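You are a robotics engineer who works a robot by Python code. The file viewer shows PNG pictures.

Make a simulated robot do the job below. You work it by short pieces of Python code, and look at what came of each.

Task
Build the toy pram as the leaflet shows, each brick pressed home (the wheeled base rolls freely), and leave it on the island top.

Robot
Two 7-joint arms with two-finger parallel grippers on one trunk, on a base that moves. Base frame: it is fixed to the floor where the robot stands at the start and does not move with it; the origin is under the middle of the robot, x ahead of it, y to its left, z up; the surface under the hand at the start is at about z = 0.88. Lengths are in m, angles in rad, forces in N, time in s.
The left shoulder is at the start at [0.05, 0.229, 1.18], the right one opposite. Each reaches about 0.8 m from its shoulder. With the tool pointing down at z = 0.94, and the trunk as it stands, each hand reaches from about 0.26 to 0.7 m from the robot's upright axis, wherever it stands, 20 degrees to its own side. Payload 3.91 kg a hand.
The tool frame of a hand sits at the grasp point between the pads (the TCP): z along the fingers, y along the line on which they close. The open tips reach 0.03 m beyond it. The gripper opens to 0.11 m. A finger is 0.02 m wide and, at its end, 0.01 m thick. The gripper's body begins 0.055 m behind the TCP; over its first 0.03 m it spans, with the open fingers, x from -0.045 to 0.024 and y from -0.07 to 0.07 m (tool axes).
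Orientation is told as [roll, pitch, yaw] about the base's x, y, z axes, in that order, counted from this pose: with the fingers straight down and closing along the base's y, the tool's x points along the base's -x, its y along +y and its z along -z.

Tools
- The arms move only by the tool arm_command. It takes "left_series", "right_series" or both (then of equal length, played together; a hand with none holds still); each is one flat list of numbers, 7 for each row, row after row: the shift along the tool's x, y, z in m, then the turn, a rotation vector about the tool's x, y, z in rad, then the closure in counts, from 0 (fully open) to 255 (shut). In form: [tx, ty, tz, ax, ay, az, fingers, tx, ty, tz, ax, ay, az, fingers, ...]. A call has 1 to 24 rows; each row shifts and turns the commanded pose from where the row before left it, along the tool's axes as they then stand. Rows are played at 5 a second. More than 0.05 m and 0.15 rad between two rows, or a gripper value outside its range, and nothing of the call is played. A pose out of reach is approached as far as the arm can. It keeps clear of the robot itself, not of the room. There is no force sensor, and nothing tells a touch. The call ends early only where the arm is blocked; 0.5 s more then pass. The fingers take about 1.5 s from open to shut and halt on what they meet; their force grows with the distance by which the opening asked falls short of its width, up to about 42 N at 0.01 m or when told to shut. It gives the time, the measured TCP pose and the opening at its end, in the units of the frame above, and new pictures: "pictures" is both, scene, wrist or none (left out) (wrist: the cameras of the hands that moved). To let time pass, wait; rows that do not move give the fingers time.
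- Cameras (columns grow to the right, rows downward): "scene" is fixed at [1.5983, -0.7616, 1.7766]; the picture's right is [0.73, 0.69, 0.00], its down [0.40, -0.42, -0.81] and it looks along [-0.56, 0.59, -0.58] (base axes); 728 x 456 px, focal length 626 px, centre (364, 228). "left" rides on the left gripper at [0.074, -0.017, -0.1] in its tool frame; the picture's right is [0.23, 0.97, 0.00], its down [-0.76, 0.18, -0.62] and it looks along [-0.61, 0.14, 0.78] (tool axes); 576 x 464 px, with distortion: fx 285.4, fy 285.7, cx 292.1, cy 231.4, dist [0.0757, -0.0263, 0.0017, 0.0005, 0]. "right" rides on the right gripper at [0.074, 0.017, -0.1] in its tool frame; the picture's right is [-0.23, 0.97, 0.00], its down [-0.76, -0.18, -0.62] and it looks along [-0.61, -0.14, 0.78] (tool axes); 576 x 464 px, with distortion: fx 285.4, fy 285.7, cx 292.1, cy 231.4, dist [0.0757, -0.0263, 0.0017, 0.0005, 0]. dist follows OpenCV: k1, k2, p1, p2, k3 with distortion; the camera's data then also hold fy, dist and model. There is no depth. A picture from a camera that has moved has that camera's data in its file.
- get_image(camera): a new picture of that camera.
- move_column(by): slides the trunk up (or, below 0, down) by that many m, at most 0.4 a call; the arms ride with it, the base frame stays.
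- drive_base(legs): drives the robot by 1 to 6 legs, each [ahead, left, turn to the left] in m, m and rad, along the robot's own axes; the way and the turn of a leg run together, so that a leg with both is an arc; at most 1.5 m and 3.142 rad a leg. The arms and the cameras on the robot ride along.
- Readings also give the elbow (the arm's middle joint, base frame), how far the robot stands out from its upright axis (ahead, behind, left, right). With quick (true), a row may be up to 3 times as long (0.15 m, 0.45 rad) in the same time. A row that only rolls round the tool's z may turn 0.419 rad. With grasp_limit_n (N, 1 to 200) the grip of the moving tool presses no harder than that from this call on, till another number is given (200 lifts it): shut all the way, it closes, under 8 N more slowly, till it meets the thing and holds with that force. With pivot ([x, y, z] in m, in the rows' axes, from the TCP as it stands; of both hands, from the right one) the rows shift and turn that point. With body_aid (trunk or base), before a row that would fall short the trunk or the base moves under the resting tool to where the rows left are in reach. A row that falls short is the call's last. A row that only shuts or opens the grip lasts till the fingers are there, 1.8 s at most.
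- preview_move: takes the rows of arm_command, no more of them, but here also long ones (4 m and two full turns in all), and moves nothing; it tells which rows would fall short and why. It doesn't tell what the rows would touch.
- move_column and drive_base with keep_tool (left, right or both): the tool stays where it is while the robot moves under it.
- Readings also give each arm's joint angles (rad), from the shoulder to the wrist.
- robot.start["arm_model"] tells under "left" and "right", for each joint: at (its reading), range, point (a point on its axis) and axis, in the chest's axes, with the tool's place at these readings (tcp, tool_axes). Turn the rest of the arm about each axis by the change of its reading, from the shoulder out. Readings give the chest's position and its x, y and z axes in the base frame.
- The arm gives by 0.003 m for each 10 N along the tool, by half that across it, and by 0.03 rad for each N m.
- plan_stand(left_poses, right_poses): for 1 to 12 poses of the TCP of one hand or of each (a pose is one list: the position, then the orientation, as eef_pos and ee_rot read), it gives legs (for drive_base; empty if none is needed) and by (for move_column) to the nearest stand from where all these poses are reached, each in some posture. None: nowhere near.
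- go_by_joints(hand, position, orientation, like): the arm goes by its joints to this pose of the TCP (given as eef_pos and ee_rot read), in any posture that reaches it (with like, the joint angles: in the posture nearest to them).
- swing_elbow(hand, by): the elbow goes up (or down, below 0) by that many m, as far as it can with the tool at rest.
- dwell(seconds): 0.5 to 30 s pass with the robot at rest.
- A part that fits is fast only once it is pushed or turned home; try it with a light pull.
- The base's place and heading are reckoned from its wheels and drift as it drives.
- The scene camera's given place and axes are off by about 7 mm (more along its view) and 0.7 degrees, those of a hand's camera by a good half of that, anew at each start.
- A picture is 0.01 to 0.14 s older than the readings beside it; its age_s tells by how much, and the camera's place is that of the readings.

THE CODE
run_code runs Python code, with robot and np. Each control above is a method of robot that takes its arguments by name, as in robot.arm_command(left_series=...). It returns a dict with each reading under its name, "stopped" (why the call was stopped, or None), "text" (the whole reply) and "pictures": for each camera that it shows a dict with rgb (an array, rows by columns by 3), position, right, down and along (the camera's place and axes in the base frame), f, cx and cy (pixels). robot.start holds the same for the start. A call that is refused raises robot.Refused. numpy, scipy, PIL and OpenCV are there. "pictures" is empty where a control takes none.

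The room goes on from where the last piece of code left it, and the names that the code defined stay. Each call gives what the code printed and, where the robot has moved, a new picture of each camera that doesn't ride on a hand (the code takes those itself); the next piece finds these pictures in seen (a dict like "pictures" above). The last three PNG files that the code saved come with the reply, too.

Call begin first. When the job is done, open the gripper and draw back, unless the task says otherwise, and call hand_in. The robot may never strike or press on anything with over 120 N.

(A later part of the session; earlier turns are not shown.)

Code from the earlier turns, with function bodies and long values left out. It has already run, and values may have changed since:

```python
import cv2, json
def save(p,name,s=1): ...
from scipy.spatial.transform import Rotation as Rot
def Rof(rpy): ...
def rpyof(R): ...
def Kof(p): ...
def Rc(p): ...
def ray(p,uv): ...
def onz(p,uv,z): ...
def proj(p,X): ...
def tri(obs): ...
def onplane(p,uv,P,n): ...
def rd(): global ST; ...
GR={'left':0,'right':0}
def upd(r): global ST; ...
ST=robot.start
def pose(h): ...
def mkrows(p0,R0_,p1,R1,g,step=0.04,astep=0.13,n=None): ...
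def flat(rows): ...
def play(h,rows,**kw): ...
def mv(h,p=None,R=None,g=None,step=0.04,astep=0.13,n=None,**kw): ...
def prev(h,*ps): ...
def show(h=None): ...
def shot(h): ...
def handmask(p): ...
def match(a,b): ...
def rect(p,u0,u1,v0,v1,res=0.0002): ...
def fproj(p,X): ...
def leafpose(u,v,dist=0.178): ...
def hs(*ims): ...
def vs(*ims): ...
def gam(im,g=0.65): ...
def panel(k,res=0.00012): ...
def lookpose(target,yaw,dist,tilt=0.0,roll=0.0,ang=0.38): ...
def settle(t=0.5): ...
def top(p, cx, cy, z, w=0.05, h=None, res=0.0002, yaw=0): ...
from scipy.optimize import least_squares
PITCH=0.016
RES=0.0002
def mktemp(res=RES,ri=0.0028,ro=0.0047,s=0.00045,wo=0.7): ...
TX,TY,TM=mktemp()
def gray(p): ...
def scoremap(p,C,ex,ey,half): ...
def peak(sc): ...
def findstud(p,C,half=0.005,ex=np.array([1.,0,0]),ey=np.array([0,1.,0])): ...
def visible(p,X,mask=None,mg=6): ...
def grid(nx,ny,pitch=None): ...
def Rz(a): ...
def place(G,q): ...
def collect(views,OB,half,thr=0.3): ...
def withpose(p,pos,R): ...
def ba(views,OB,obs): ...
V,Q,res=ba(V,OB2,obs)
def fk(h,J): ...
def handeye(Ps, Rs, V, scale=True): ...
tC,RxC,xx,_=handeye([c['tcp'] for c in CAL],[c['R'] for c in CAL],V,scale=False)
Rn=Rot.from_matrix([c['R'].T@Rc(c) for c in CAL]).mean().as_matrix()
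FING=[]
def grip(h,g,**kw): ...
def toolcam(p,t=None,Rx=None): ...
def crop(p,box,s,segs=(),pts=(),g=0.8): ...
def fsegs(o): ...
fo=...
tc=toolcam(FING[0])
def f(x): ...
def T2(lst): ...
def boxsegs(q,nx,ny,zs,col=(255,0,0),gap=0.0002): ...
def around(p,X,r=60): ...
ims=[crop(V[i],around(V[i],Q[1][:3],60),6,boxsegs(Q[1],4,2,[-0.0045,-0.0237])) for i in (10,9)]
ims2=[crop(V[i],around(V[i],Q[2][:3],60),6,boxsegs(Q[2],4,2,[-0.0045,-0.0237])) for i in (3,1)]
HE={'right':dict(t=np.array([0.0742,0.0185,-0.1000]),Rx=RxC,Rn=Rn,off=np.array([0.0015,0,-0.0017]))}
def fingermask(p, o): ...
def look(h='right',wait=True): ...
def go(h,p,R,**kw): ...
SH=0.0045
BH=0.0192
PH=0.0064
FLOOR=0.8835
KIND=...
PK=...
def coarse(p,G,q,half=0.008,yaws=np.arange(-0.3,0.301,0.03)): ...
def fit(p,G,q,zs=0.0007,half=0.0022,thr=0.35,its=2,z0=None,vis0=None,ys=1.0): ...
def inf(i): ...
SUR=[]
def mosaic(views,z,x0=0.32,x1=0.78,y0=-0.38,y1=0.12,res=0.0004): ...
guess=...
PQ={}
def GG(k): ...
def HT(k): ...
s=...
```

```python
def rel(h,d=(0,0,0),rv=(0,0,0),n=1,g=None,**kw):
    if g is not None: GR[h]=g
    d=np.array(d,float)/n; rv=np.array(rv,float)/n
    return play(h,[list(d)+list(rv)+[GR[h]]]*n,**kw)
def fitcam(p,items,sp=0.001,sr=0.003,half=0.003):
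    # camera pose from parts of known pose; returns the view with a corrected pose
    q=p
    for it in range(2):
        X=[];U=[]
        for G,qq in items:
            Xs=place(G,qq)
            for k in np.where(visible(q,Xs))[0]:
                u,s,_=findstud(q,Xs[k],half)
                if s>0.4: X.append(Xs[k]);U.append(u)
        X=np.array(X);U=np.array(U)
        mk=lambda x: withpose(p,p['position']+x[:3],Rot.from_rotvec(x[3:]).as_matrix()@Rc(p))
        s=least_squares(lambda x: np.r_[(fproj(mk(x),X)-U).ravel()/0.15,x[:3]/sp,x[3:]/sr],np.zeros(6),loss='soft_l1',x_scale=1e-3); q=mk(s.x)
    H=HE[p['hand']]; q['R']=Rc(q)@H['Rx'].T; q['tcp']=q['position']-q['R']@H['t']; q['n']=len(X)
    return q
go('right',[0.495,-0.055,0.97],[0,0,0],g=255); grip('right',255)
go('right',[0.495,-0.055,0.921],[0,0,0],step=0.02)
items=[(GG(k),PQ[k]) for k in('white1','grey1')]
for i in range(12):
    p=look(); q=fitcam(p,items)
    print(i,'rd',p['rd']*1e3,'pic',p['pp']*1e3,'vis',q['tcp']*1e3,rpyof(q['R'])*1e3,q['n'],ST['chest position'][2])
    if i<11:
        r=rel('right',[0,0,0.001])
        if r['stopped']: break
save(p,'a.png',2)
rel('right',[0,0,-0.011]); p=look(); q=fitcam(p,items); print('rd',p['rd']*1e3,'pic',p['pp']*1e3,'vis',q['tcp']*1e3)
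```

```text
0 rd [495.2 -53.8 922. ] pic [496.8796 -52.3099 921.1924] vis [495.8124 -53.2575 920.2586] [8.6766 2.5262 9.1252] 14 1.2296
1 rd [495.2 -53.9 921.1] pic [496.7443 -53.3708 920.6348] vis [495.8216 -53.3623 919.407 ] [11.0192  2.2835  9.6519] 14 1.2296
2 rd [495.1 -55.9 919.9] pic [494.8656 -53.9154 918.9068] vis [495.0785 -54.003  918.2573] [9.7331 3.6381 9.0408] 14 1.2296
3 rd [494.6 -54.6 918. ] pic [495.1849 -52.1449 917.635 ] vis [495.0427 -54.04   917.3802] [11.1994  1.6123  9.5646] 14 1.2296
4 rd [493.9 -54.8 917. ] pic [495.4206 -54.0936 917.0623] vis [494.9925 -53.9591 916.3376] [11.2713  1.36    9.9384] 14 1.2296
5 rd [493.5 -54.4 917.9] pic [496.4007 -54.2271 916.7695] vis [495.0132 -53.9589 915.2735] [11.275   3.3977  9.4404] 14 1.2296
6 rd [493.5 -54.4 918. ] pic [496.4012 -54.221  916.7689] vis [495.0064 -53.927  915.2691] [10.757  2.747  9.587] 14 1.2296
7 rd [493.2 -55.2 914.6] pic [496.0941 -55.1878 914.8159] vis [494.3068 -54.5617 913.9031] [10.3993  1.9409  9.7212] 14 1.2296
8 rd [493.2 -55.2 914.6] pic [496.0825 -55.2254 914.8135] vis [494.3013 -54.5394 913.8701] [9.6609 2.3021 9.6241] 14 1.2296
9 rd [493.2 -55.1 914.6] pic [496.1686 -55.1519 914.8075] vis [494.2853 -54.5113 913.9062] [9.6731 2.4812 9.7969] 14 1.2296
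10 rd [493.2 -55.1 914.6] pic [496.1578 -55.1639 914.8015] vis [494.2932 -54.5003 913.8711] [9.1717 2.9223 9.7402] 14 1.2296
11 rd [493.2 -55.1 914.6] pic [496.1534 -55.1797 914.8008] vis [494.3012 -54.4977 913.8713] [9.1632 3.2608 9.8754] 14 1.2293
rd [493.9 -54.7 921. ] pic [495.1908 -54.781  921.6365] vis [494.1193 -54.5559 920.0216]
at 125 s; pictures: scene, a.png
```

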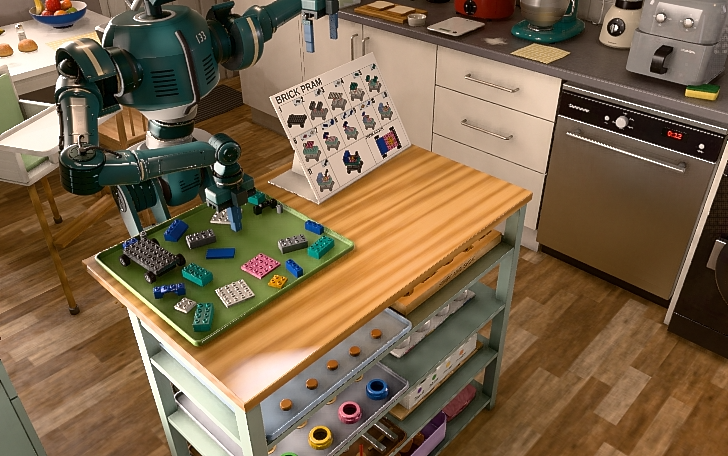

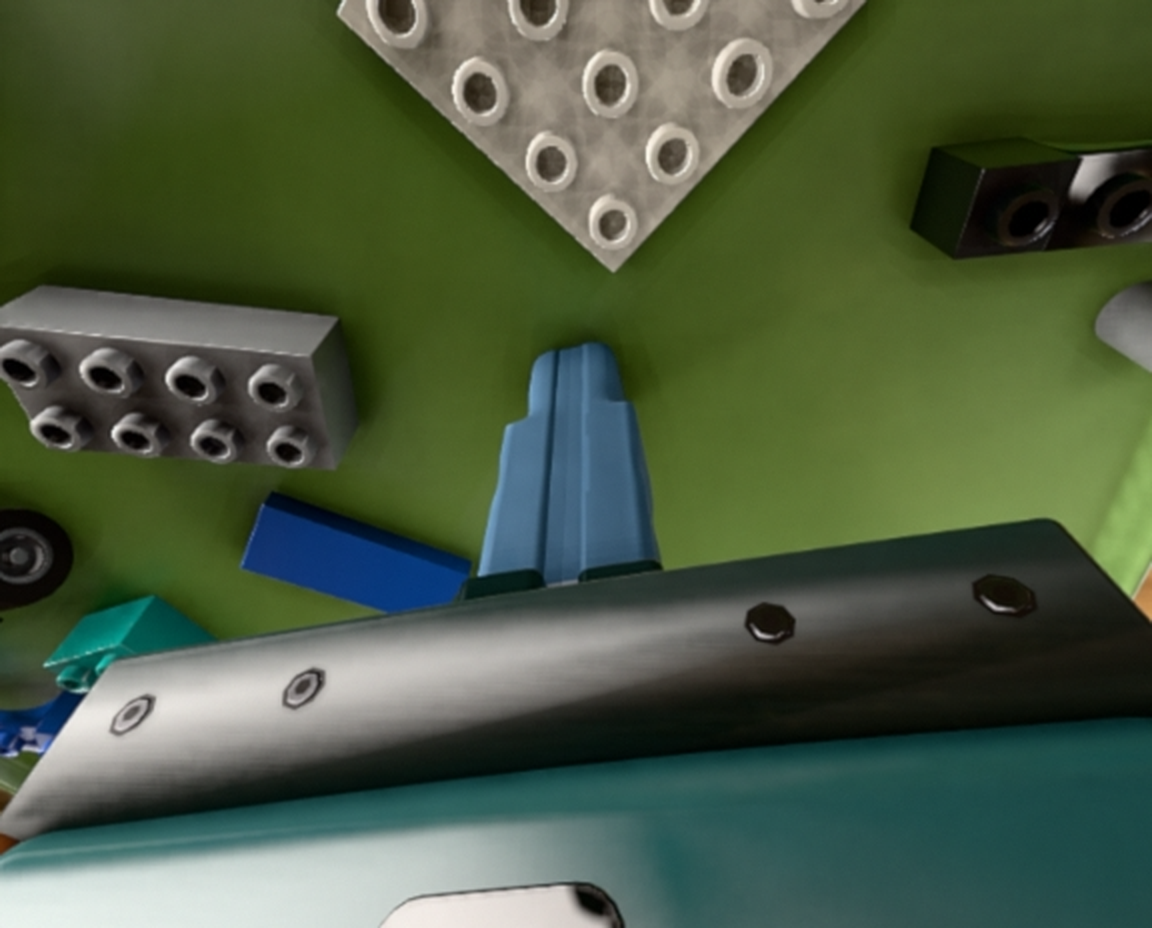

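```python
FLOOR=0.8837
def Tq(q): T=np.eye(4);T[:3,:3]=Rz(q[3]);T[:3,3]=q[:3];return T
def TT(R,p): T=np.eye(4);T[:3,:3]=R;T[:3,3]=p;return T
inv=np.linalg.inv
def ap(T,X): return np.asarray(X)@T[:3,:3].T+T[:3,3]
def wrap(a): return (a+np.pi)%(2*np.pi)-np.pi
KIND['tile']=(4,2,PH); PK['tile']='tile'; KIND['base']=(8,4,0.032)
def BOX(k):
    nx,ny,h=KIND[PK[k]]; lo=np.array([-nx*0.008,-ny*0.008,-SH-h]);hi=np.array([nx*0.008,ny*0.008,-SH])
    if k=='slope': lo[1]=-0.024
    return lo,hi
def STUDS(k): return np.zeros((0,3)) if k=='tile' else GG(k)
def blocked(o,X,T,lo,hi):
    Ti=inv(T); o=ap(Ti,o);X=ap(Ti,X); d=X-o; d[np.abs(d)<1e-12]=1e-12
    t1=(lo-o)/d;t2=(hi-o)/d; tn=np.minimum(t1,t2).max(1);tf=np.maximum(t1,t2).min(1)
    return (tn<tf)&(tn<1)&(tf>0)
RING=0.0055*np.array([[np.cos(a),np.sin(a),0] for a in np.arange(6)*np.pi/3])
def visstuds(p,X,occ):
    Xr=(X[:,None]+RING).reshape(-1,3)
    uv=np.round(fproj(p,Xr)).astype(int); ok=(uv[:,0]>=1)&(uv[:,0]<575)&(uv[:,1]>=1)&(uv[:,1]<463)&(((Xr-p['position'])@Rc(p))[:,2]>0.03)
    v=np.zeros(len(Xr),bool); v[ok]=p['mask0'][uv[ok,1],uv[ok,0]]>0
    for T,lo,hi in occ: v&=~blocked(p['position'],Xr,T,lo,hi)
    return v.reshape(-1,6).all(1)
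def fit6(p,G,T,sig,occ=lambda T:[],half=0.003,thr=0.4,Tprior=None,its=2):
    # G: studs in own frame; sig: prior sigmas (x,y,z,rx,ry,rz) in the axes of Tprior
    Tp=T if Tprior is None else Tprior
    mk=lambda x: Tp@TT(Rot.from_rotvec(x[3:]).as_matrix(),x[:3])
    D=inv(Tp)@T; x=np.r_[D[:3,3],Rot.from_matrix(D[:3,:3]).as_rotvec()]
    for it in range(its):
        Xs=ap(T,G); ks=[];U=[];ss=[]
        for k in np.where(visstuds(p,Xs,occ(T)))[0] if len(G) else []:
            u,s,_=findstud(p,Xs[k],half if it==0 else min(half,0.0016),T[:3,0],T[:3,1])
            if s>thr: ks.append(k);U.append(u);ss.append(s)
        if not ks: return T,dict(n=0,rms=9,s=0)
        U=np.array(U)
        s=least_squares(lambda x: np.r_[(fproj(p,ap(mk(x),G[ks]))-U).ravel()/0.2,x/np.array(sig)],x,loss='soft_l1',x_scale=1e-3); x=s.x; T=mk(x)
    return T,dict(n=len(ks),rms=round(float(np.sqrt((s.fun[:-6]**2).mean())*0.2),2),s=round(float(np.mean(ss)),2),ks=ks)
def qT(T): return np.r_[T[:3,3],np.arctan2(T[1,0],T[0,0])]
def Ttool(p): return TT(p['R'],p['tcp'])
def cnt(w): return float(np.clip(255*(1-w/0.11),0,255))
def wire(k,T,col=(255,0,0),studs=True):
    lo,hi=BOX(k); lo=lo+[0.0001,0.0001,0];hi=hi-[0.0001,0.0001,0]
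    sg=[(ap(T,np.array([[lo[0],lo[1],z],[lo[0],hi[1],z],[hi[0],hi[1],z],[hi[0],lo[1],z],[lo[0],lo[1],z]])),col) for z in(lo[2],hi[2])]
    return sg
def wmove(h,dp,dR=None,n=None,**kw):
    # shift (world axes) and turn (world rotvec) about the TCP, relative to the commanded pose
    R=pose(h)[1]; R1=R if dR is None else Rot.from_rotvec(dR).as_matrix()@R
    return play(h,mkrows(np.zeros(3),R,np.array(dp,float),R1,GR[h],kw.pop('step',0.02),0.1,n),**kw)
def seepart(k,p,zs=0.0008,half=0.003):
    q=PQ[k].copy(); q[2]=FLOOR+HT(k)+SH
    T,i=fit6(p,GG(k),Tq(q),[1,1,zs,0.003,0.003,1 if len(GG(k))>1 else 0.001],half=half)
    return T,i
def toolerr(p,T,yaw,tipz,k,off=(0,0)):
    # error of the tool against the grasp on part k (pose T); yaw: tool yaw relative to the part
    Pd=ap(T,np.array([off[0],off[1],-SH-HT(k)+tipz+0.030])); Rd=T[:3,:3]@Rof([0,0,yaw])
    return Pd-p['tcp'],Rot.from_matrix(Rd@p['R'].T).as_rotvec()
def hover(k,yaw,width,up=0.035,h='right',off=(0,0),zt=1.0):
    # yaw: wanted absolute tool yaw (about); it is snapped to the part's axes
    q=PQ[k]; ry=wrap(np.round((yaw-q[3])/(np.pi/2))*np.pi/2) if PK[k]!='rnd' else wrap(yaw-q[3])
    ya=yaw+wrap(q[3]+ry-yaw)
    P=place(np.array([[off[0],off[1],0]]),q)[0]
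    travel(h,[P[0],P[1],FLOOR+0.03+up],ya,zt,g=cnt(width))
    p=look(h); T,i=seepart(k,p,half=0.005); e,r=toolerr(p,T,ry,up,k,off); print('hover',k,inf(i),'err',e*1e3,r*1e3)
    if i['n']: PQ[k]=qT(T)
    return p,T,ry
YAW={'right':0.0}
def travel(h,P,yaw,zt,g=None):
    p0,R=pose(h); p0=p0+HE[h]['off']; y0=YAW[h]; y0=y0+wrap(rpyof(R)[2]-y0); P=np.array(P,float)
    if g is not None: GR[h]=g
    rows=[]; zt=max(zt,P[2])
    if p0[2]<zt-0.002: a=np.array([p0[0],p0[1],zt]); rows+=mkrows(p0,R,a,R,GR[h],0.025); p0=a
    b=np.array([P[0],P[1],zt]); m=max(1,int(np.ceil(abs(yaw-y0)/2.0))); s=p0.copy()
    for i in range(1,m+1):
        a=s+(b-s)*i/m; R1=Rof([0,0,y0+(yaw-y0)*i/m]); rows+=mkrows(p0,R,a,R1,GR[h],0.03,0.14); p0,R=a,R1
    if zt>P[2]+1e-4: rows+=mkrows(p0,R,P,R,GR[h],0.02)
    YAW[h]=yaw
    r=play(h,rows)
    e=np.array(ST[h+'_eef_pos'])+HE[h]['off']-P
    if np.linalg.norm(e)>0.008: print('FELL SHORT',e,r['text'][:300])
    return r
rel('right',[0,0,-0.04],n=2)
p,T,ry=hover('grey1',-0.34,0.084,zt=0.97); show('right')
save(crop(p,(100,0,480,300),3,wire('grey1',T)),'a.png')
```

```text
hover grey1 {'n': 8, 'rms': 0.53, 's': 0.69} err [ 0.3968 -1.4624 -0.7416] [ 0.8985  2.0107 -0.0713]
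right [0.4677, -0.1401, 0.9504] [0.0, -0.002, -0.34] open 0.0843 J [1.333, 0.869, -1.614, 2.159, -1.826, 1.47, -1.496] elb [0.3695, -0.4245, 1.1758]
t 128.0 chest [0.1109, 0.0296, 1.2271] base [0.1117, 0.0305, 0.004]
at 128 s; pictures: scene, a.png
```

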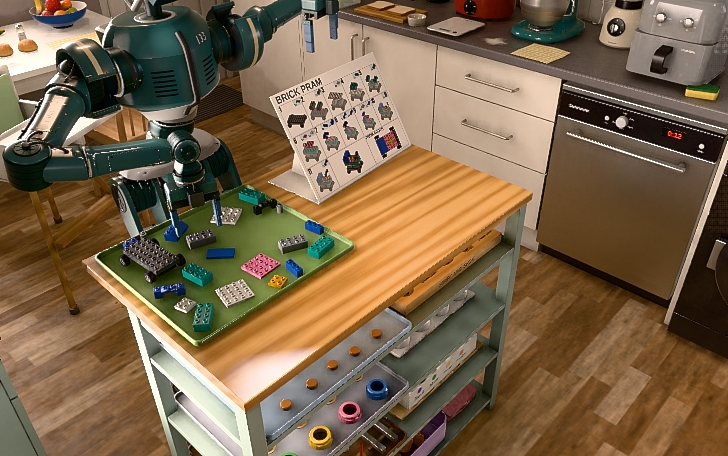

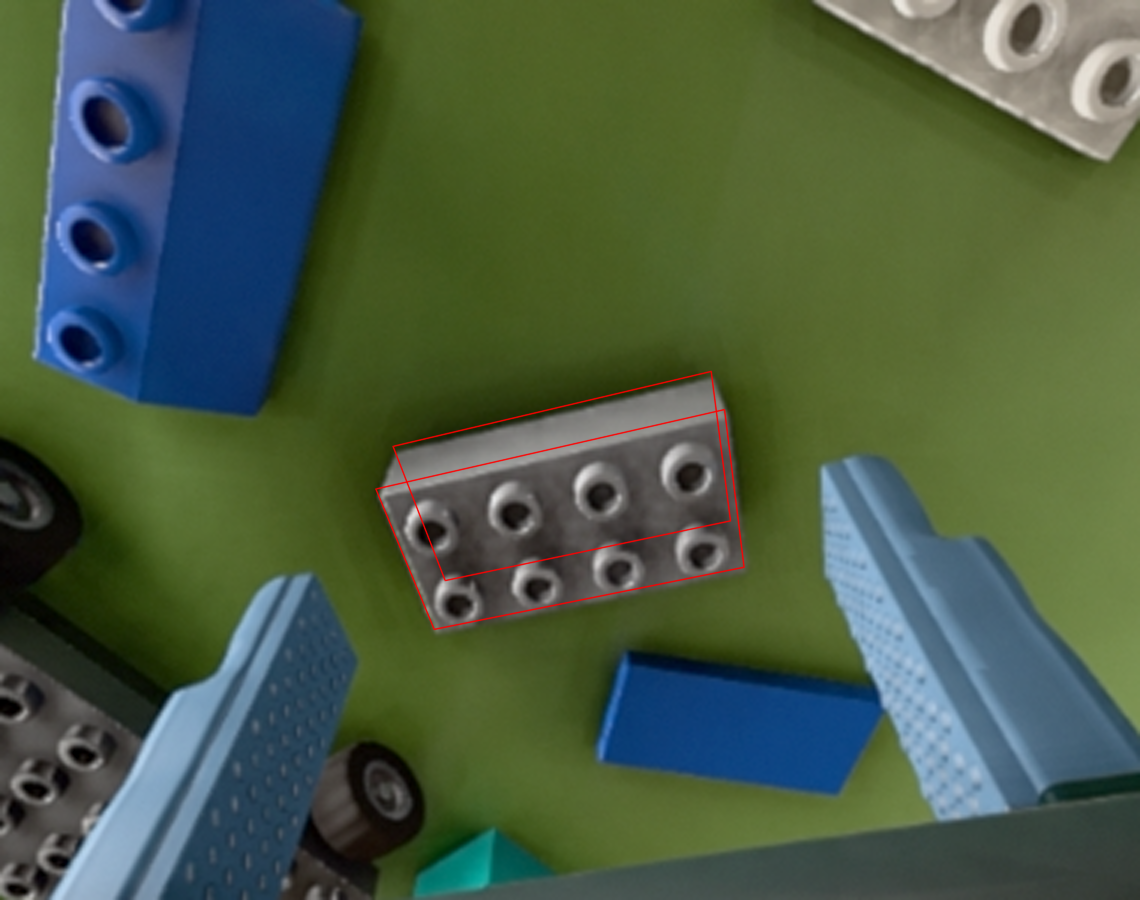

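```python
CIRC=np.array([[np.cos(a),np.sin(a),0] for a in np.linspace(0,2*np.pi,33)])
def rings(X,T,col=(255,0,0),rs=(0.0028,0.0047)): return [(x+(CIRC*r)@T[:3,:3].T,col) for x in X for r in rs]
Xs=ap(T,GG('grey1')); Xd=np.array([findstud(p,x,0.002,T[:3,0],T[:3,1])[2] for x in Xs]); print((ap(inv(T),Xd)-GG('grey1'))*1e3)
b=around(p,T[:3,3],66)
save(vs(crop(p,b,9),crop(p,b,9,rings(Xd,T))),'a.png')
```

```text
[[ 0.0208 -0.7234  0.    ]
 [ 0.1419 -0.3595  0.    ]
 [-0.0774 -0.4768  0.    ]
 [ 0.0498 -0.3064  0.    ]
 [-0.1398 -0.5803  0.    ]
 [ 0.0029 -0.2624  0.    ]
 [-0.1186 -0.5012  0.    ]
 [-0.1238 -0.2357  0.    ]]
at 128 s; pictures: a.png
```

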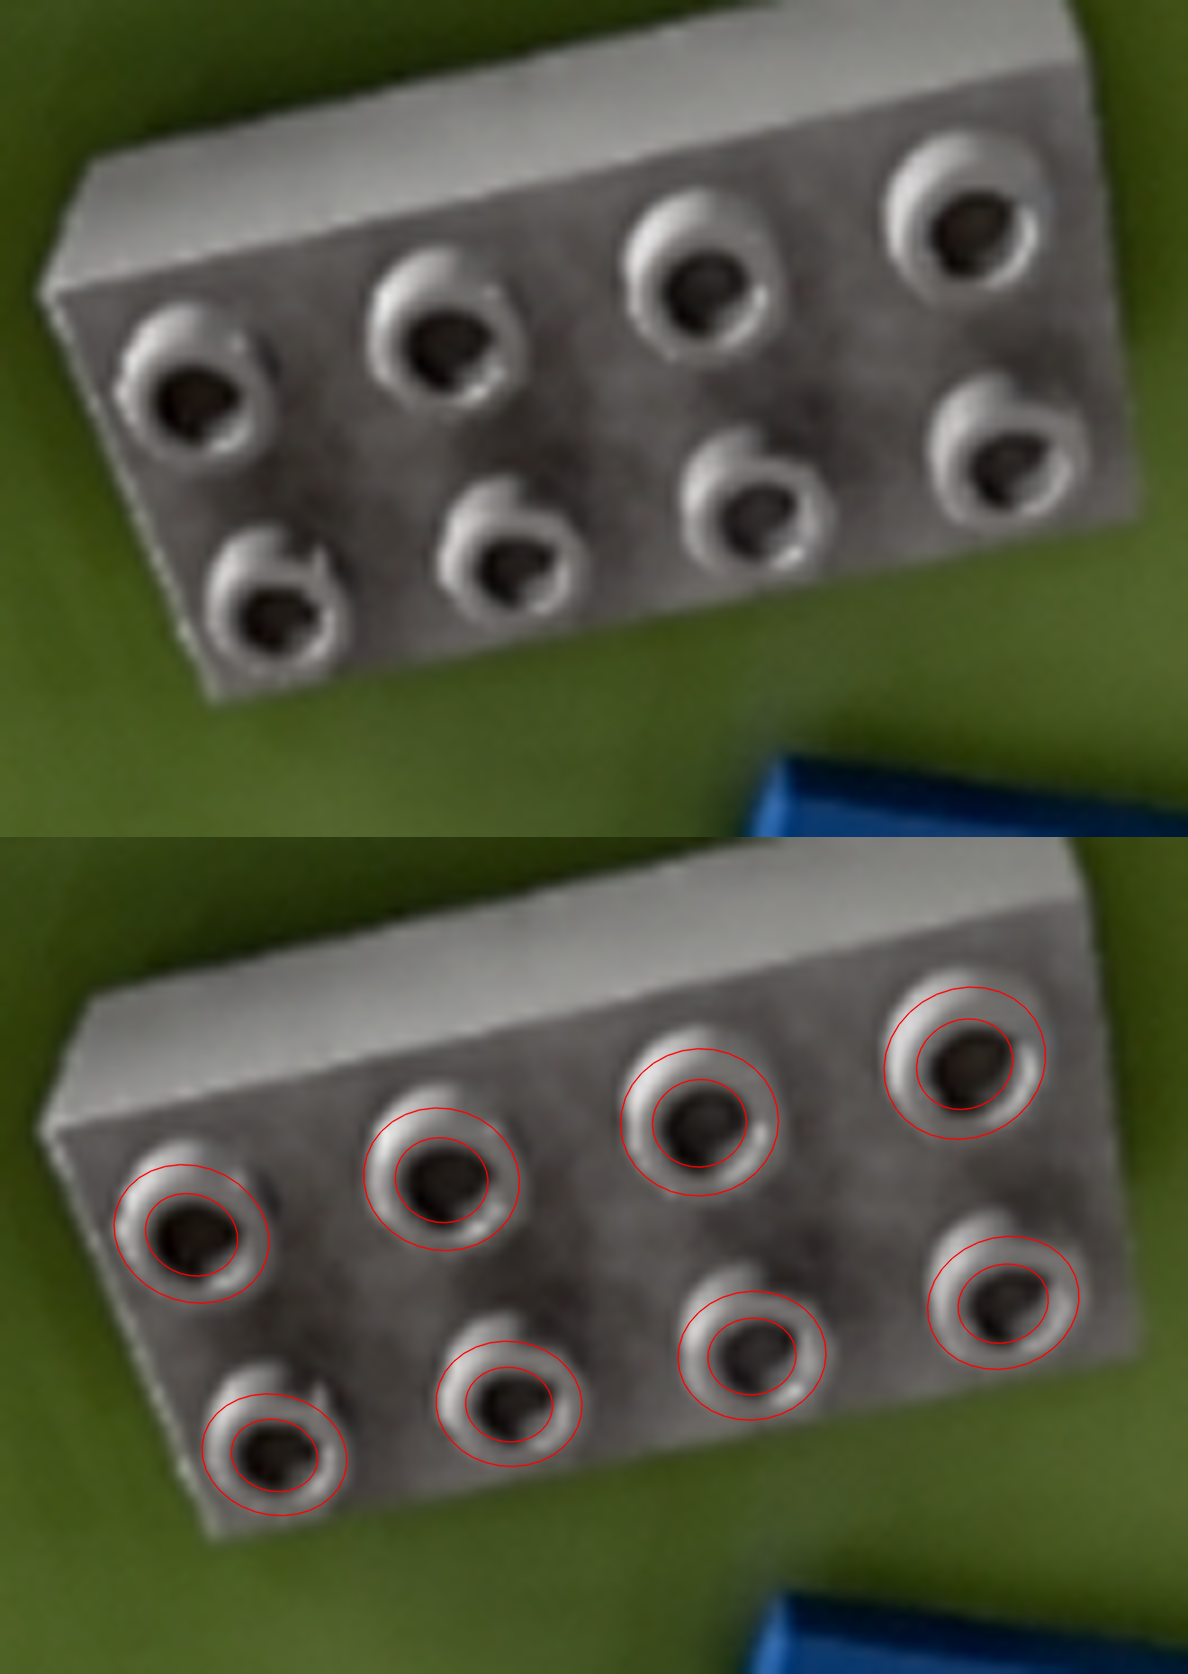

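```python
_a=np.arange(-TM,TM+1)*RES; _X,_Y=np.meshgrid(_a,_a); _r=np.hypot(_X,_Y)+1e-9
RI,RO=0.0028,0.0047
def scoremap(p,C,ex,ey,half):
    m=int(half/RES)+TM; a=np.arange(-m,m+1)*RES; Xx,Yy=np.meshgrid(a,a)
    Xw=C+Xx[...,None]*ex+Yy[...,None]*ey
    uv=fproj(p,Xw.reshape(-1,3)).reshape(Xx.shape+(2,)).astype(np.float32)
    g=cv2.remap(gray(p),uv[...,0],uv[...,1],cv2.INTER_CUBIC,borderMode=cv2.BORDER_REPLICATE)
    g=cv2.GaussianBlur(g,(0,0),1.0)
    gx=cv2.Sobel(g,cv2.CV_32F,1,0)/8;gy=cv2.Sobel(g,cv2.CV_32F,0,1)/8
    mg=np.hypot(gx,gy)+0.015
    d=C-p['position']; v=np.array([d@ex,d@ey]); t=np.linalg.norm(v)/abs(d@np.cross(ex,ey)); v/=np.linalg.norm(v)+1e-9
    cs=(_X*v[0]+_Y*v[1])/_r; aa=min(1,3*t)
    w=np.exp(-0.5*((_r-RI)/0.00045)**2)*(1-0.7*aa*np.clip(1.5*cs,0,1))-0.7*np.exp(-0.5*((_r-RO)/0.00045)**2)*(1-aa*np.clip(-1.5*cs,0,1))
    nrm=np.abs(w).sum()
    sc=cv2.filter2D(gx/mg,-1,(w*_X/_r/nrm).astype(np.float32))+cv2.filter2D(gy/mg,-1,(w*_Y/_r/nrm).astype(np.float32))
    return sc[TM:-TM,TM:-TM]
def fit6(p,G,T,sig,occ=lambda T:[],half=0.003,thr=0.4,Tprior=None,its=2):
    Tp=T if Tprior is None else Tprior
    mk=lambda x: Tp@TT(Rot.from_rotvec(x[3:]).as_matrix(),x[:3])
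    D=inv(Tp)@T; x=np.r_[D[:3,3],Rot.from_matrix(D[:3,:3]).as_rotvec()]
    for it in range(its):
        Xs=ap(T,G); ks=[];U=[];ss=[]
        for k in np.where(visstuds(p,Xs,occ(T)))[0] if len(G) else []:
            u,s,_=findstud(p,Xs[k],half if it==0 else min(half,0.0016),T[:3,0],T[:3,1])
            if s>thr: ks.append(k);U.append(u);ss.append(s)
        if not ks: return T,dict(n=0,rms=9,s=0)
        U=np.array(U)
        def f(d):
            r=(fproj(p,ap(mk(x+d),G[ks]))-U).ravel()/0.25
            return np.r_[r*np.sqrt(2/(np.sqrt(1+r*r)+1)),(x+d)/np.array(sig)]
        s=least_squares(f,np.zeros(6),x_scale=1e-3); x=x+s.x; T=mk(x)
    r=fproj(p,ap(T,G[ks]))-U
    return T,dict(n=len(ks),rms=round(float(np.sqrt((r**2).mean())),2),s=round(float(np.mean(ss)),2),ks=ks)
T,i=seepart('grey1',p); print(inf(i),qT(T),toolerr(p,T,ry,0.035,'grey1'))
b=around(p,T[:3,3]-[0,0,0.008],72)
save(crop(p,b,9,rings(ap(T,GG('grey1')),T)+wire('grey1',T,(255,255,0))),'a.png')
```

```text
{'n': 8, 'rms': 0.14, 's': 0.75} [ 0.4698 -0.1419  0.9073  1.2309] (array([ 0.001 , -0.0017, -0.0009]), array([ 0.0005,  0.0012, -0.0001]))
at 128 s; pictures: a.png
```

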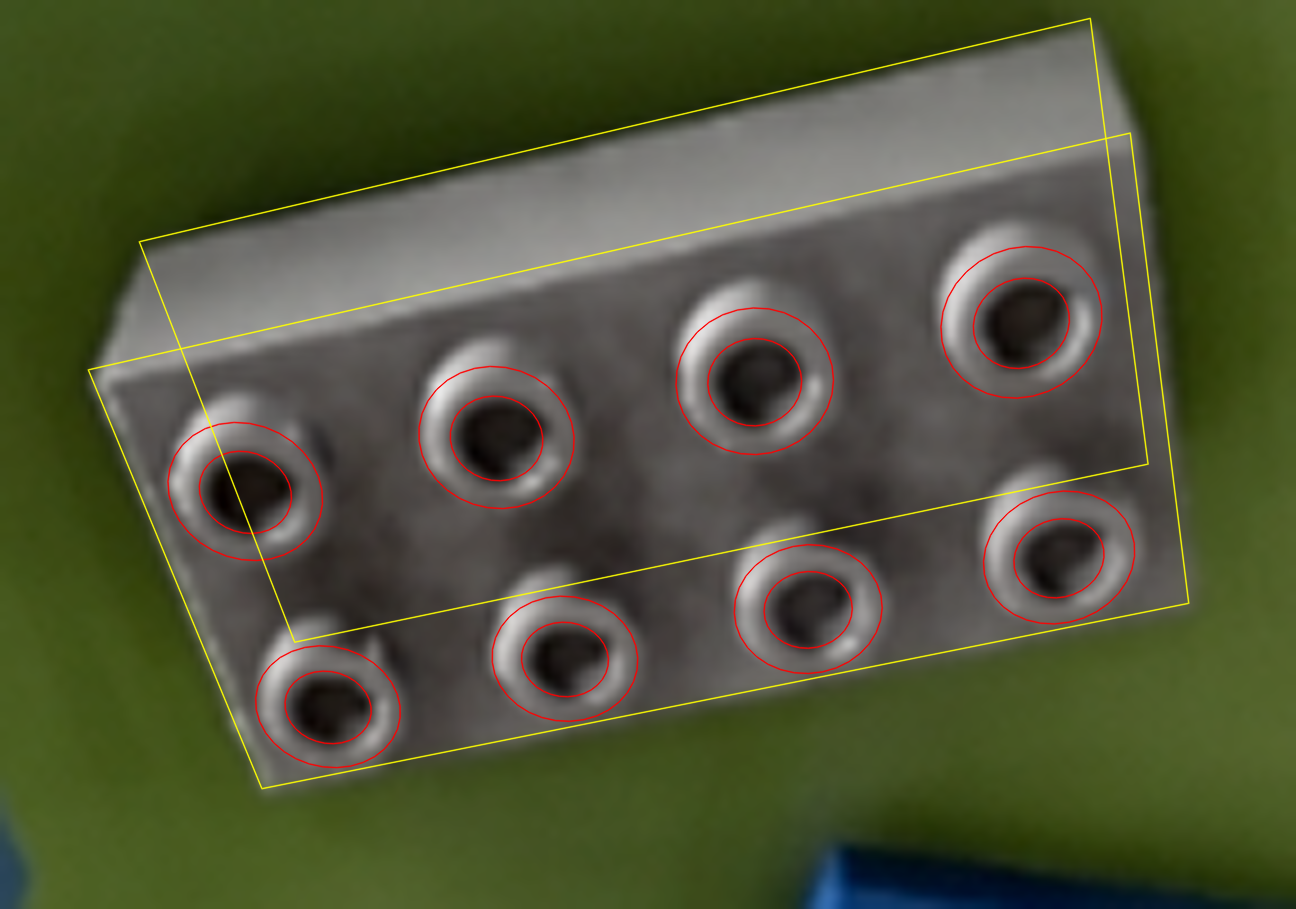

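```python
HELD={}
def heldfit(p,k,Th,sig=(0.003,0.001,0.0005,0.01,0.01,0.02),half=0.003):
    Tt=Ttool(p)
    T,i=fit6(p,STUDS(k),Tt@Th,sig if len(GG(k))>1 else (sig[0],sig[1],sig[2],1e-3,1e-3,1e-3),half=half,Tprior=Tt@Th)
    return inv(Tt)@T,i
def hstr(Th):
    rv=Rot.from_matrix(Th[:3,:3]@np.diag([1,-1,-1.])).as_euler('zyx')
    return 'pos %s turn(z,y,x) %s'%((Th[:3,3]*1e3).round(2),rv.round(4))
def descend(k,p,T,ry,tipz,h='right',off=(0,0),mid=0.006,tol=0.0007):
    e,r=toolerr(p,T,ry,tipz+mid,k,off); wmove(h,e,r,step=0.01)
    p=look(h); T,i=seepart(k,p); e,r=toolerr(p,T,ry,tipz,k,off); print('mid',inf(i),e*1e3,r*1e3)
    wmove(h,e,r,step=0.004)
    for it in range(3):
        p=look(h); T,i=seepart(k,p); e,r=toolerr(p,T,ry,tipz,k,off); print('low',inf(i),e*1e3,r*1e3)
        if it==2 or (np.abs(e).max()<tol and np.abs(r).max()<0.012): break
        wmove(h,e,r)
    PQ[k]=qT(T)
    return p,T
def close(k,p,T,h='right',f=200,lift=0.04):
    Th=inv(Ttool(p))@T
    grip(h,255,grasp_limit_n=f); p1=look(h); print('opening',p1['open'])
    Th1,i=heldfit(p1,k,Th,sig=(0.003,0.002,0.0005,0.01,0.01,0.03)); print('before',hstr(Th)); print('closed',hstr(Th1),inf(i))
    wmove(h,[0,0,0.006],step=0.003); wmove(h,[0,0,lift-0.006]); p2=look(h)
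    Th2,i=heldfit(p2,k,Th1); print('lifted',hstr(Th2),inf(i),'opening',p2['open'])
    HELD[h]=(k,Th2)
    return p2,Th2
def heldpic(p,k,Th,s=5,r=110):
    T=Ttool(p)@Th
    return crop(p,around(p,T[:3,3]-[0,0,0.006],r),s,rings(ap(T,STUDS(k)),T,rs=(0.0028,))+wire(k,T,(255,255,0)))
SH=0.004; FLOOR=0.8841
p,T=descend('grey1',p,T,ry,0.004)
p,Th=close('grey1',p,T)
save(heldpic(p,'grey1',Th),'a.png')
```

```text
mid {'n': 8, 'rms': 0.1, 's': 0.74} [-0.3536 -0.1187 -5.3244] [-1.0224  1.5538  0.319 ]
low {'n': 8, 'rms': 0.09, 's': 0.73} [-0.3221 -0.0084  0.6347] [-0.6509  0.5209  1.0998]
opening 0.0626
before pos [ 0.3  -0.12 10.17] turn(z,y,x) [1.5697 0.0003 0.0008]
closed pos [ 0.62 -0.61 10.21] turn(z,y,x) [ 1.5735 -0.0046 -0.0002] {'n': 6, 'rms': 0.06, 's': 0.74}
lifted pos [ 0.69 -0.59 10.13] turn(z,y,x) [ 1.5731 -0.0091 -0.0019] {'n': 6, 'rms': 0.06, 's': 0.72} opening 0.0626
at 134 s; pictures: scene, a.png
```

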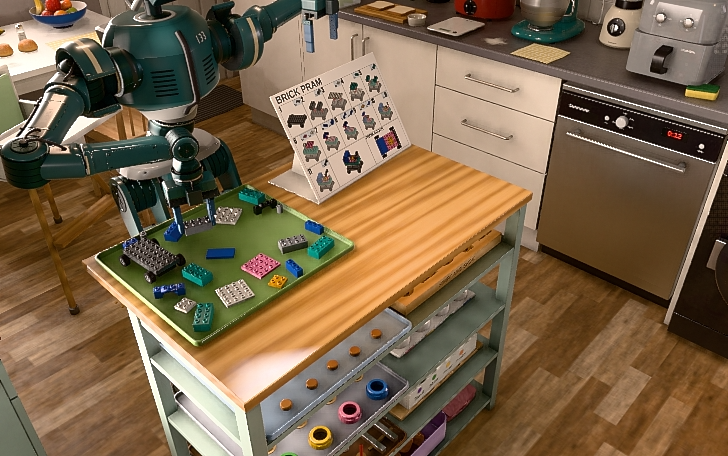

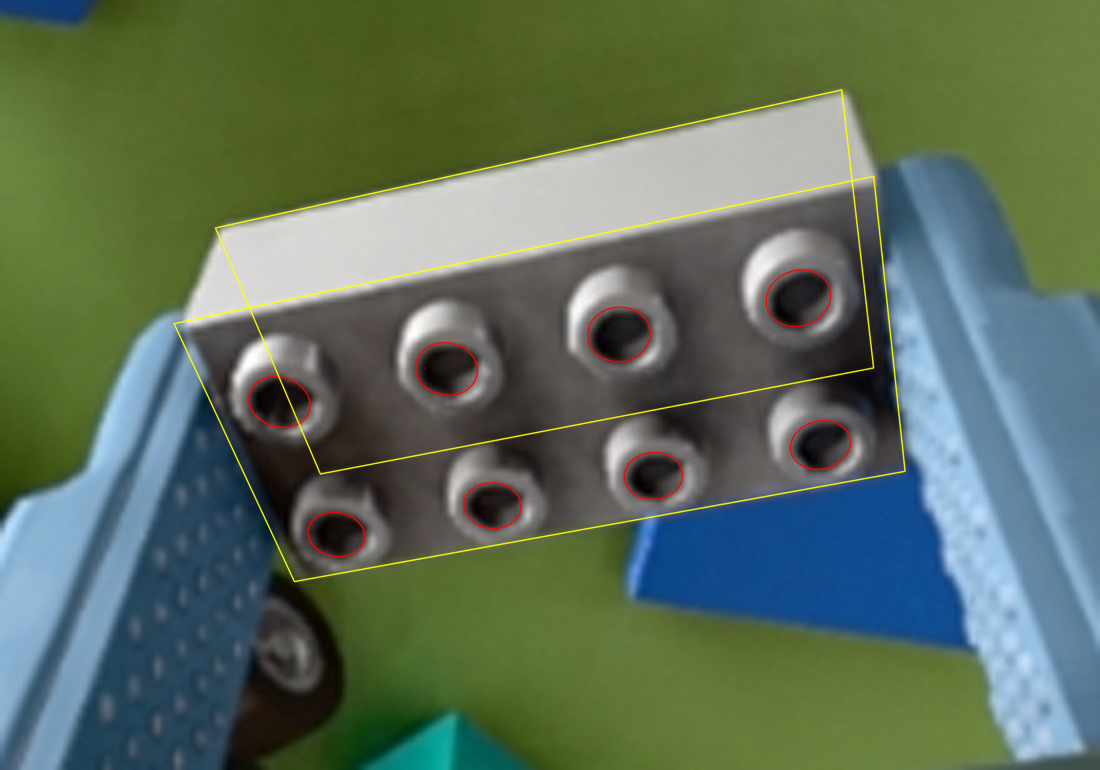

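```python
hp=np.pi/2
# pram frame: origin at the base's stud tops; +x toward the handle (toward the robot)
TG=dict(base=(0,0,0,0),grey1=(-32,0,19.2,hp),grey2=(32,0,19.2,hp),white1=(-32,0,25.6,0),white2=(32,0,25.6,0),
 teal2=(0,16,44.8,0),teal1=(0,-16,44.8,0),teal4=(-48,0,44.8,hp),teal3=(48,0,44.8,hp),pink=(16,0,51.2,0),w22=(-32,0,51.2,0),
 b13a=(-40,24,64,0),b13b=(-40,-24,64,0),b12=(-56,0,64,hp),barch=(-24,0,83.2,hp),slope=(-40,0,83.2,-hp),yel=(16,0,57.6,0),tile=(-32,0,89.6,hp),
 rnd1=(56,24,64,0),rnd2=(56,-24,64,0),black=(56,0,83.2,hp))
def TGT(k): x,y,z,a=TG[k]; return Tq([x/1e3,y/1e3,z/1e3,a])
BUILT=['base']
QP=PQ['base'].copy(); QP[3]+=np.pi; QP[2]=0.9201
def pramfit(p,half=0.003,extra=(),zs=0.0008,ts=0.003,use=None):
    G=np.vstack([ap(TGT(k),STUDS(k)) for k in (use or BUILT)])
    def occ(T): return [(T@TGT(k),)+BOX(k) for k in BUILT]+list(extra)
    T,i=fit6(p,G,Tq(QP),[1,1,zs,ts,ts,1],occ,half=half); i['G']=G[i['ks']] if i['n'] else G[:0]
    return T,i
def inf(i): return {k:v for k,v in i.items() if k not in('ks','G')}
def symerr(k,D):
    # D: held part in the pram frame -> nearest symmetric target
    T=TGT(k); st={'p44':hp,'p22':hp,'slope':2*np.pi}.get(PK[k],np.pi)
    a=qT(D)[3]-TG[k][3]
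    a=a if PK[k]=='rnd' else np.round(a/st)*st
    return T@Tq([0,0,0,a])
def measure(h='right',refit=True,half=0.003,p=None,quiet=False,hsig=(0.002,0.001,0.0004,0.006,0.006,0.02)):
    global QP,M
    k,Th=HELD[h]; p=p or look(h); ih={}
    if refit and k!='tile': Th,ih=heldfit(p,k,Th,hsig,half=0.0022)
    Tw=Ttool(p)@Th; lo,hi=BOX(k); hi=hi+[0,0,0 if k=='tile' else SH]
    Tp,i=pramfit(p,half,[(Tw,lo,hi)])
    if i['n']>=3: QP[[0,1,3]]=qT(Tp)[[0,1,3]]
    D=inv(Tp)@Tw; Tg=symerr(k,D)
    rv=Rot.from_matrix(D[:3,:3]@Tg[:3,:3].T).as_rotvec()
    b=np.array([0,0,-HT(k)-SH/2]); d=ap(D,b)-ap(Tg,b)
    M=dict(p=p,Tp=Tp,Th=Th,Tw=Tw,d=d,rv=rv,i=i,k=k,Tg=Tg,b=b)
    if not quiet: print('%s off(mm) %s rot(mrad) %s | pram %s z %.1f | held n%s %s | open %.1f'%(k,(d*1e3).round(2),(rv*1e3).round(0),list(inf(i).values()),Tp[2,3]*1e3,ih.get('n'),(Th[:3,3]*1e3).round(2),p['open']*1e3))
    return M
def correct(m,zgoal,h='right',rot=True,step=0.004,lat=True):
    Rp=m['Tp'][:3,:3]; dR=-Rp@m['rv'] if rot else np.zeros(3)
    d=np.array([0,0,zgoal])-m['d']
    if not lat: d[:2]=0
    arm=m['p']['tcp']-ap(m['Tw'],m['b'])
    dp=Rp@d+(Rot.from_rotvec(dR).apply(arm)-arm)
    return wmove(h,dp,dR,step=step)
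def mpic(m=None,s=3,box=(110,0,470,290)):
    m=m or M; p=m['p']
    sg=rings(ap(m['Tp'],m['i']['G']),m['Tp'],rs=(0.0028,))+rings(ap(m['Tw'],STUDS(m['k'])),m['Tw'],(255,255,0),rs=(0.0028,))+wire(m['k'],m['Tp']@m['Tg'],(0,255,255))[:1]
    return crop(p,box,s,sg)
def carry(yaw,above=0.02,h='right',zt=None):
    k,Th=HELD[h]; Tp=Tq(QP)
    Tg=symerr(k,inv(Tp)@TT(Rof([0,0,yaw]),[0,0,0])@Th)
    Tt=Tp@Tg@inv(Th); ya=yaw+wrap(rpyof(Tt[:3,:3])[2]-yaw)
    P=(Tp@Tg)[:3,3]-Rof([0,0,ya])@Th[:3,3]+[0,0,above]
    topz=QP[2]+max(TG[b][2] for b in BUILT)/1e3
    travel(h,P,ya,zt or topz+0.03+0.03)
def align(z=0.007,h='right',tol=0.00035,n=4,**kw):
    for it in range(n+1):
        m=measure(h,half=0.005 if it==0 else 0.003,**kw)
        if m['i']['n']<2: print('too few pram studs'); return False
        if np.hypot(*m['d'][:2])<tol and abs(m['d'][2]-z)<0.001 and abs(m['rv'][2])<0.006 and np.abs(m['rv'][:2]).max()<0.012: return True
        if it<n: correct(m,z,h)
    return False
carry(0.07); print(align(0.008)); save(mpic(),'a.png'); show('right')
```

```text
grey1 off(mm) [-2.54  0.12 21.56] rot(mrad) [-3. 10.  1.] | pram [13, 0.1, 0.76] z 919.5 | held n6 [ 0.89 -0.53 10.19] | open 62.6
grey1 off(mm) [ 0.89 -1.11  7.09] rot(mrad) [-4. -5.  1.] | pram [14, 0.1, 0.75] z 919.4 | held n6 [ 0.85 -0.55 10.25] | open 62.6
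grey1 off(mm) [0.96 0.36 8.2 ] rot(mrad) [5. 0. 1.] | pram [14, 0.1, 0.75] z 920.2 | held n6 [ 0.83 -0.56 10.27] | open 62.6
grey1 off(mm) [-0.84  0.02  8.14] rot(mrad) [-3. -5.  1.] | pram [13, 0.1, 0.75] z 920.9 | held n6 [ 0.84 -0.55 10.26] | open 62.6
grey1 off(mm) [-0.01  0.3   8.12] rot(mrad) [-1.  7.  1.] | pram [14, 0.12, 0.75] z 919.9 | held n6 [ 0.86 -0.54 10.22] | open 62.6
True
right [0.4925, -0.2666, 0.9576] [0.0, 0.001, 0.074] open 0.0626 J [1.347, 1.204, -1.585, 2.065, -1.749, 1.414, -2.339] elb [0.287, -0.4795, 1.1994]
t 141.6 chest [0.1117, 0.0304, 1.2283] base [0.1118, 0.0305, 0.004]
at 142 s; pictures: scene, a.png
```

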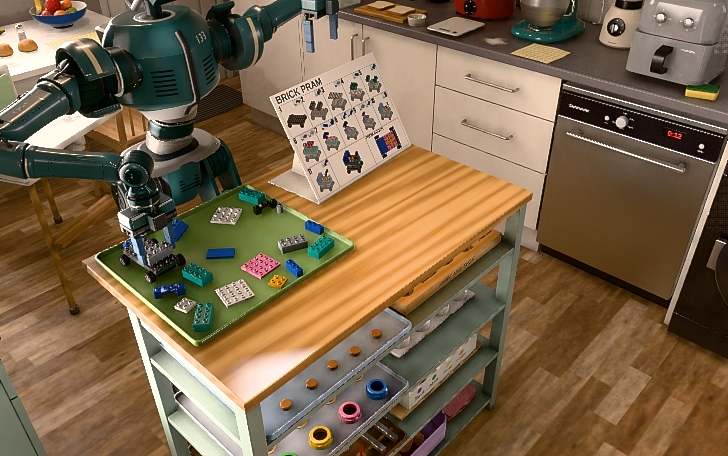

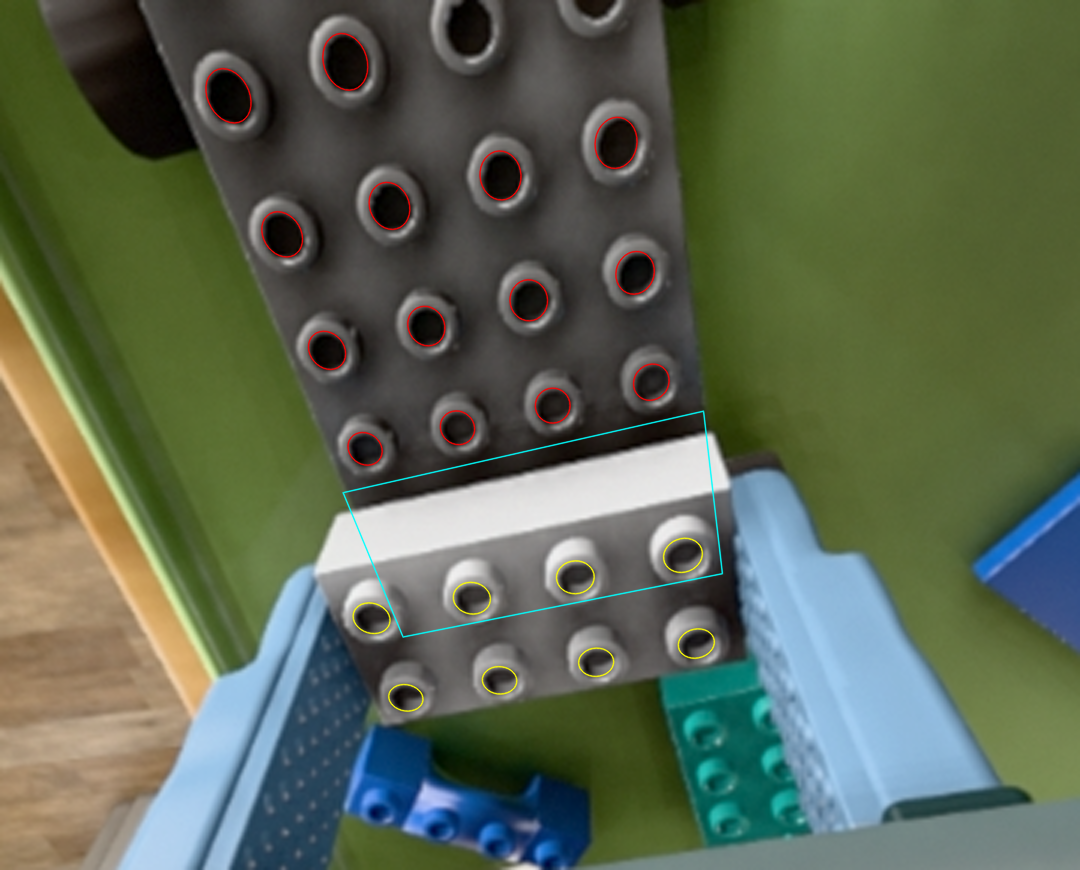

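```python
cmd=M['d'][2]
for s in [0.0025,0.0015,0.0015,0.0015,0.0015,0.002]:
    r=wmove('right',[0,0,-s]); cmd-=s
    print('cmd %.1f'%(cmd*1e3),end=' '); m=measure()
    if r['stopped']: break
save(mpic(),'a.png')
```

```text
cmd 5.6 grey1 off(mm) [-0.03  0.22  5.45] rot(mrad) [-2.  6.  0.] | pram [14, 0.12, 0.75] z 919.8 | held n6 [ 0.9  -0.56 10.19] | open 62.6
cmd 4.1 grey1 off(mm) [-0.01  0.21  4.46] rot(mrad) [-2.  7. -1.] | pram [14, 0.13, 0.74] z 920.9 | held n6 [ 0.89 -0.54 10.21] | open 62.6
cmd 2.6 grey1 off(mm) [-0.2   0.24  3.58] rot(mrad) [0. 7. 0.] | pram [14, 0.12, 0.74] z 919.9 | held n6 [ 0.87 -0.55 10.21] | open 62.6
cmd 1.1 grey1 off(mm) [-0.19  0.25  3.43] rot(mrad) [ 0.  9. -0.] | pram [14, 0.12, 0.74] z 919.9 | held n6 [ 0.88 -0.55 10.19] | open 62.6
cmd -0.4 grey1 off(mm) [-0.23  0.25  3.1 ] rot(mrad) [ 3. 10. -1.] | pram [14, 0.12, 0.74] z 920.0 | held n6 [ 0.84 -0.55 10.25] | open 62.6
cmd -2.4 grey1 off(mm) [-0.2   0.23  3.05] rot(mrad) [ 2. 14. -0.] | pram [14, 0.12, 0.74] z 919.2 | held n6 [ 0.87 -0.56 10.23] | open 62.6
at 148 s; pictures: scene, a.png
```

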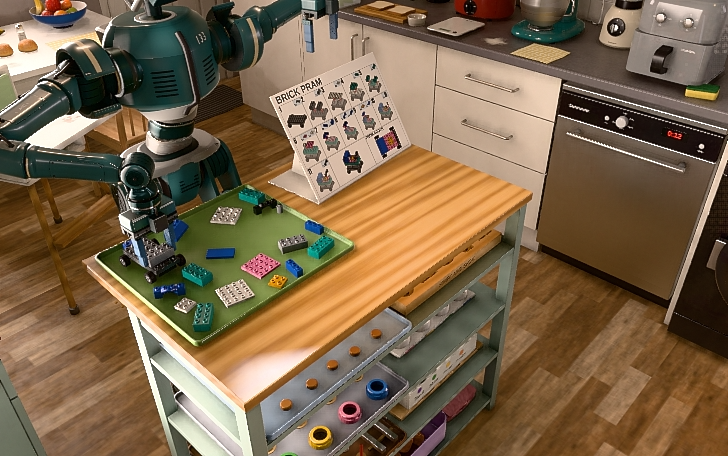

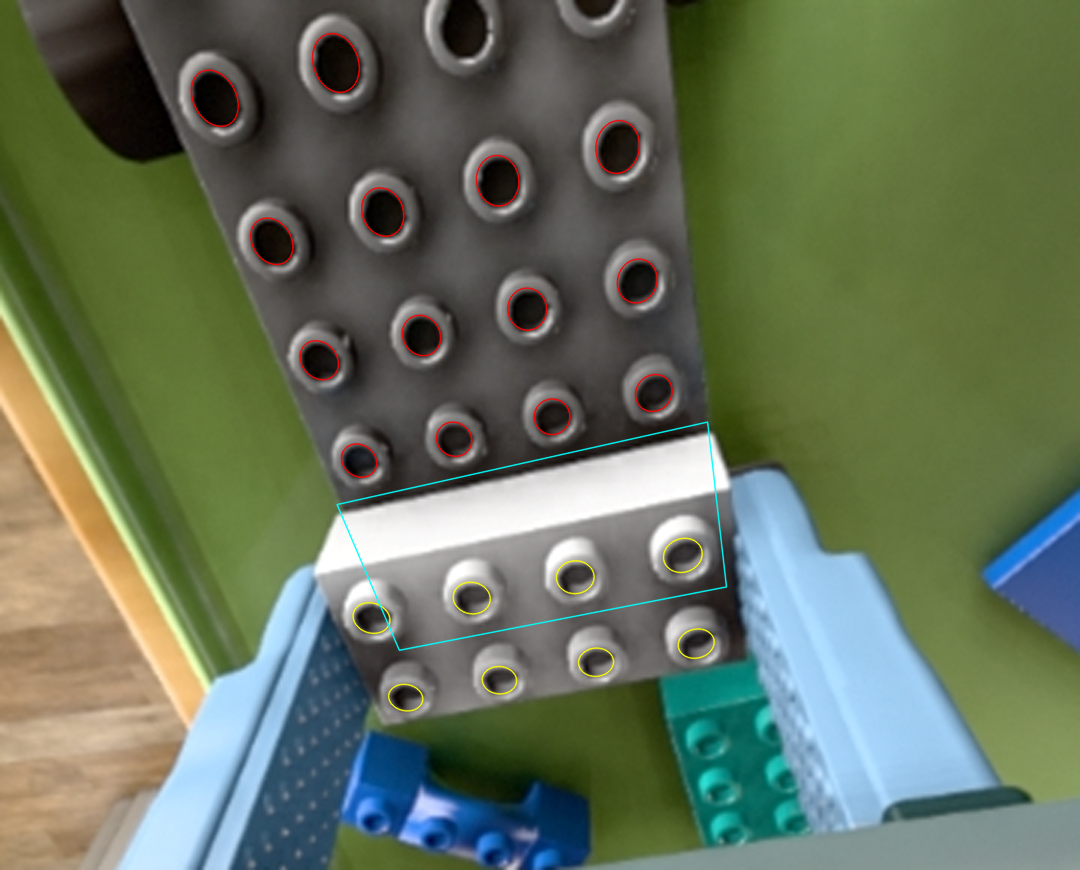

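```python
for s in [0.002]*5:
    r=wmove('right',[0,0,-s]); cmd-=s
    print('cmd %.1f'%(cmd*1e3),end=' '); m=measure()
    if r['stopped'] or m['d'][2]<0.0007: break
save(mpic(),'a.png')
```

```text
cmd -4.4 grey1 off(mm) [-0.18  0.2   2.97] rot(mrad) [ 3. 14. -1.] | pram [14, 0.11, 0.74] z 920.0 | held n6 [ 0.87 -0.55 10.22] | open 62.6
cmd -6.4 grey1 off(mm) [-0.18  0.19  2.86] rot(mrad) [ 5. 19. -2.] | pram [14, 0.1, 0.74] z 920.4 | held n6 [ 0.87 -0.57 10.23] | open 62.6
cmd -8.4 grey1 off(mm) [-0.14  0.14  0.25] rot(mrad) [ 4. 17. -1.] | pram [14, 0.15, 0.74] z 919.7 | held n6 [ 0.91 -0.55 10.16] | open 62.6
at 151 s; pictures: scene, a.png
```

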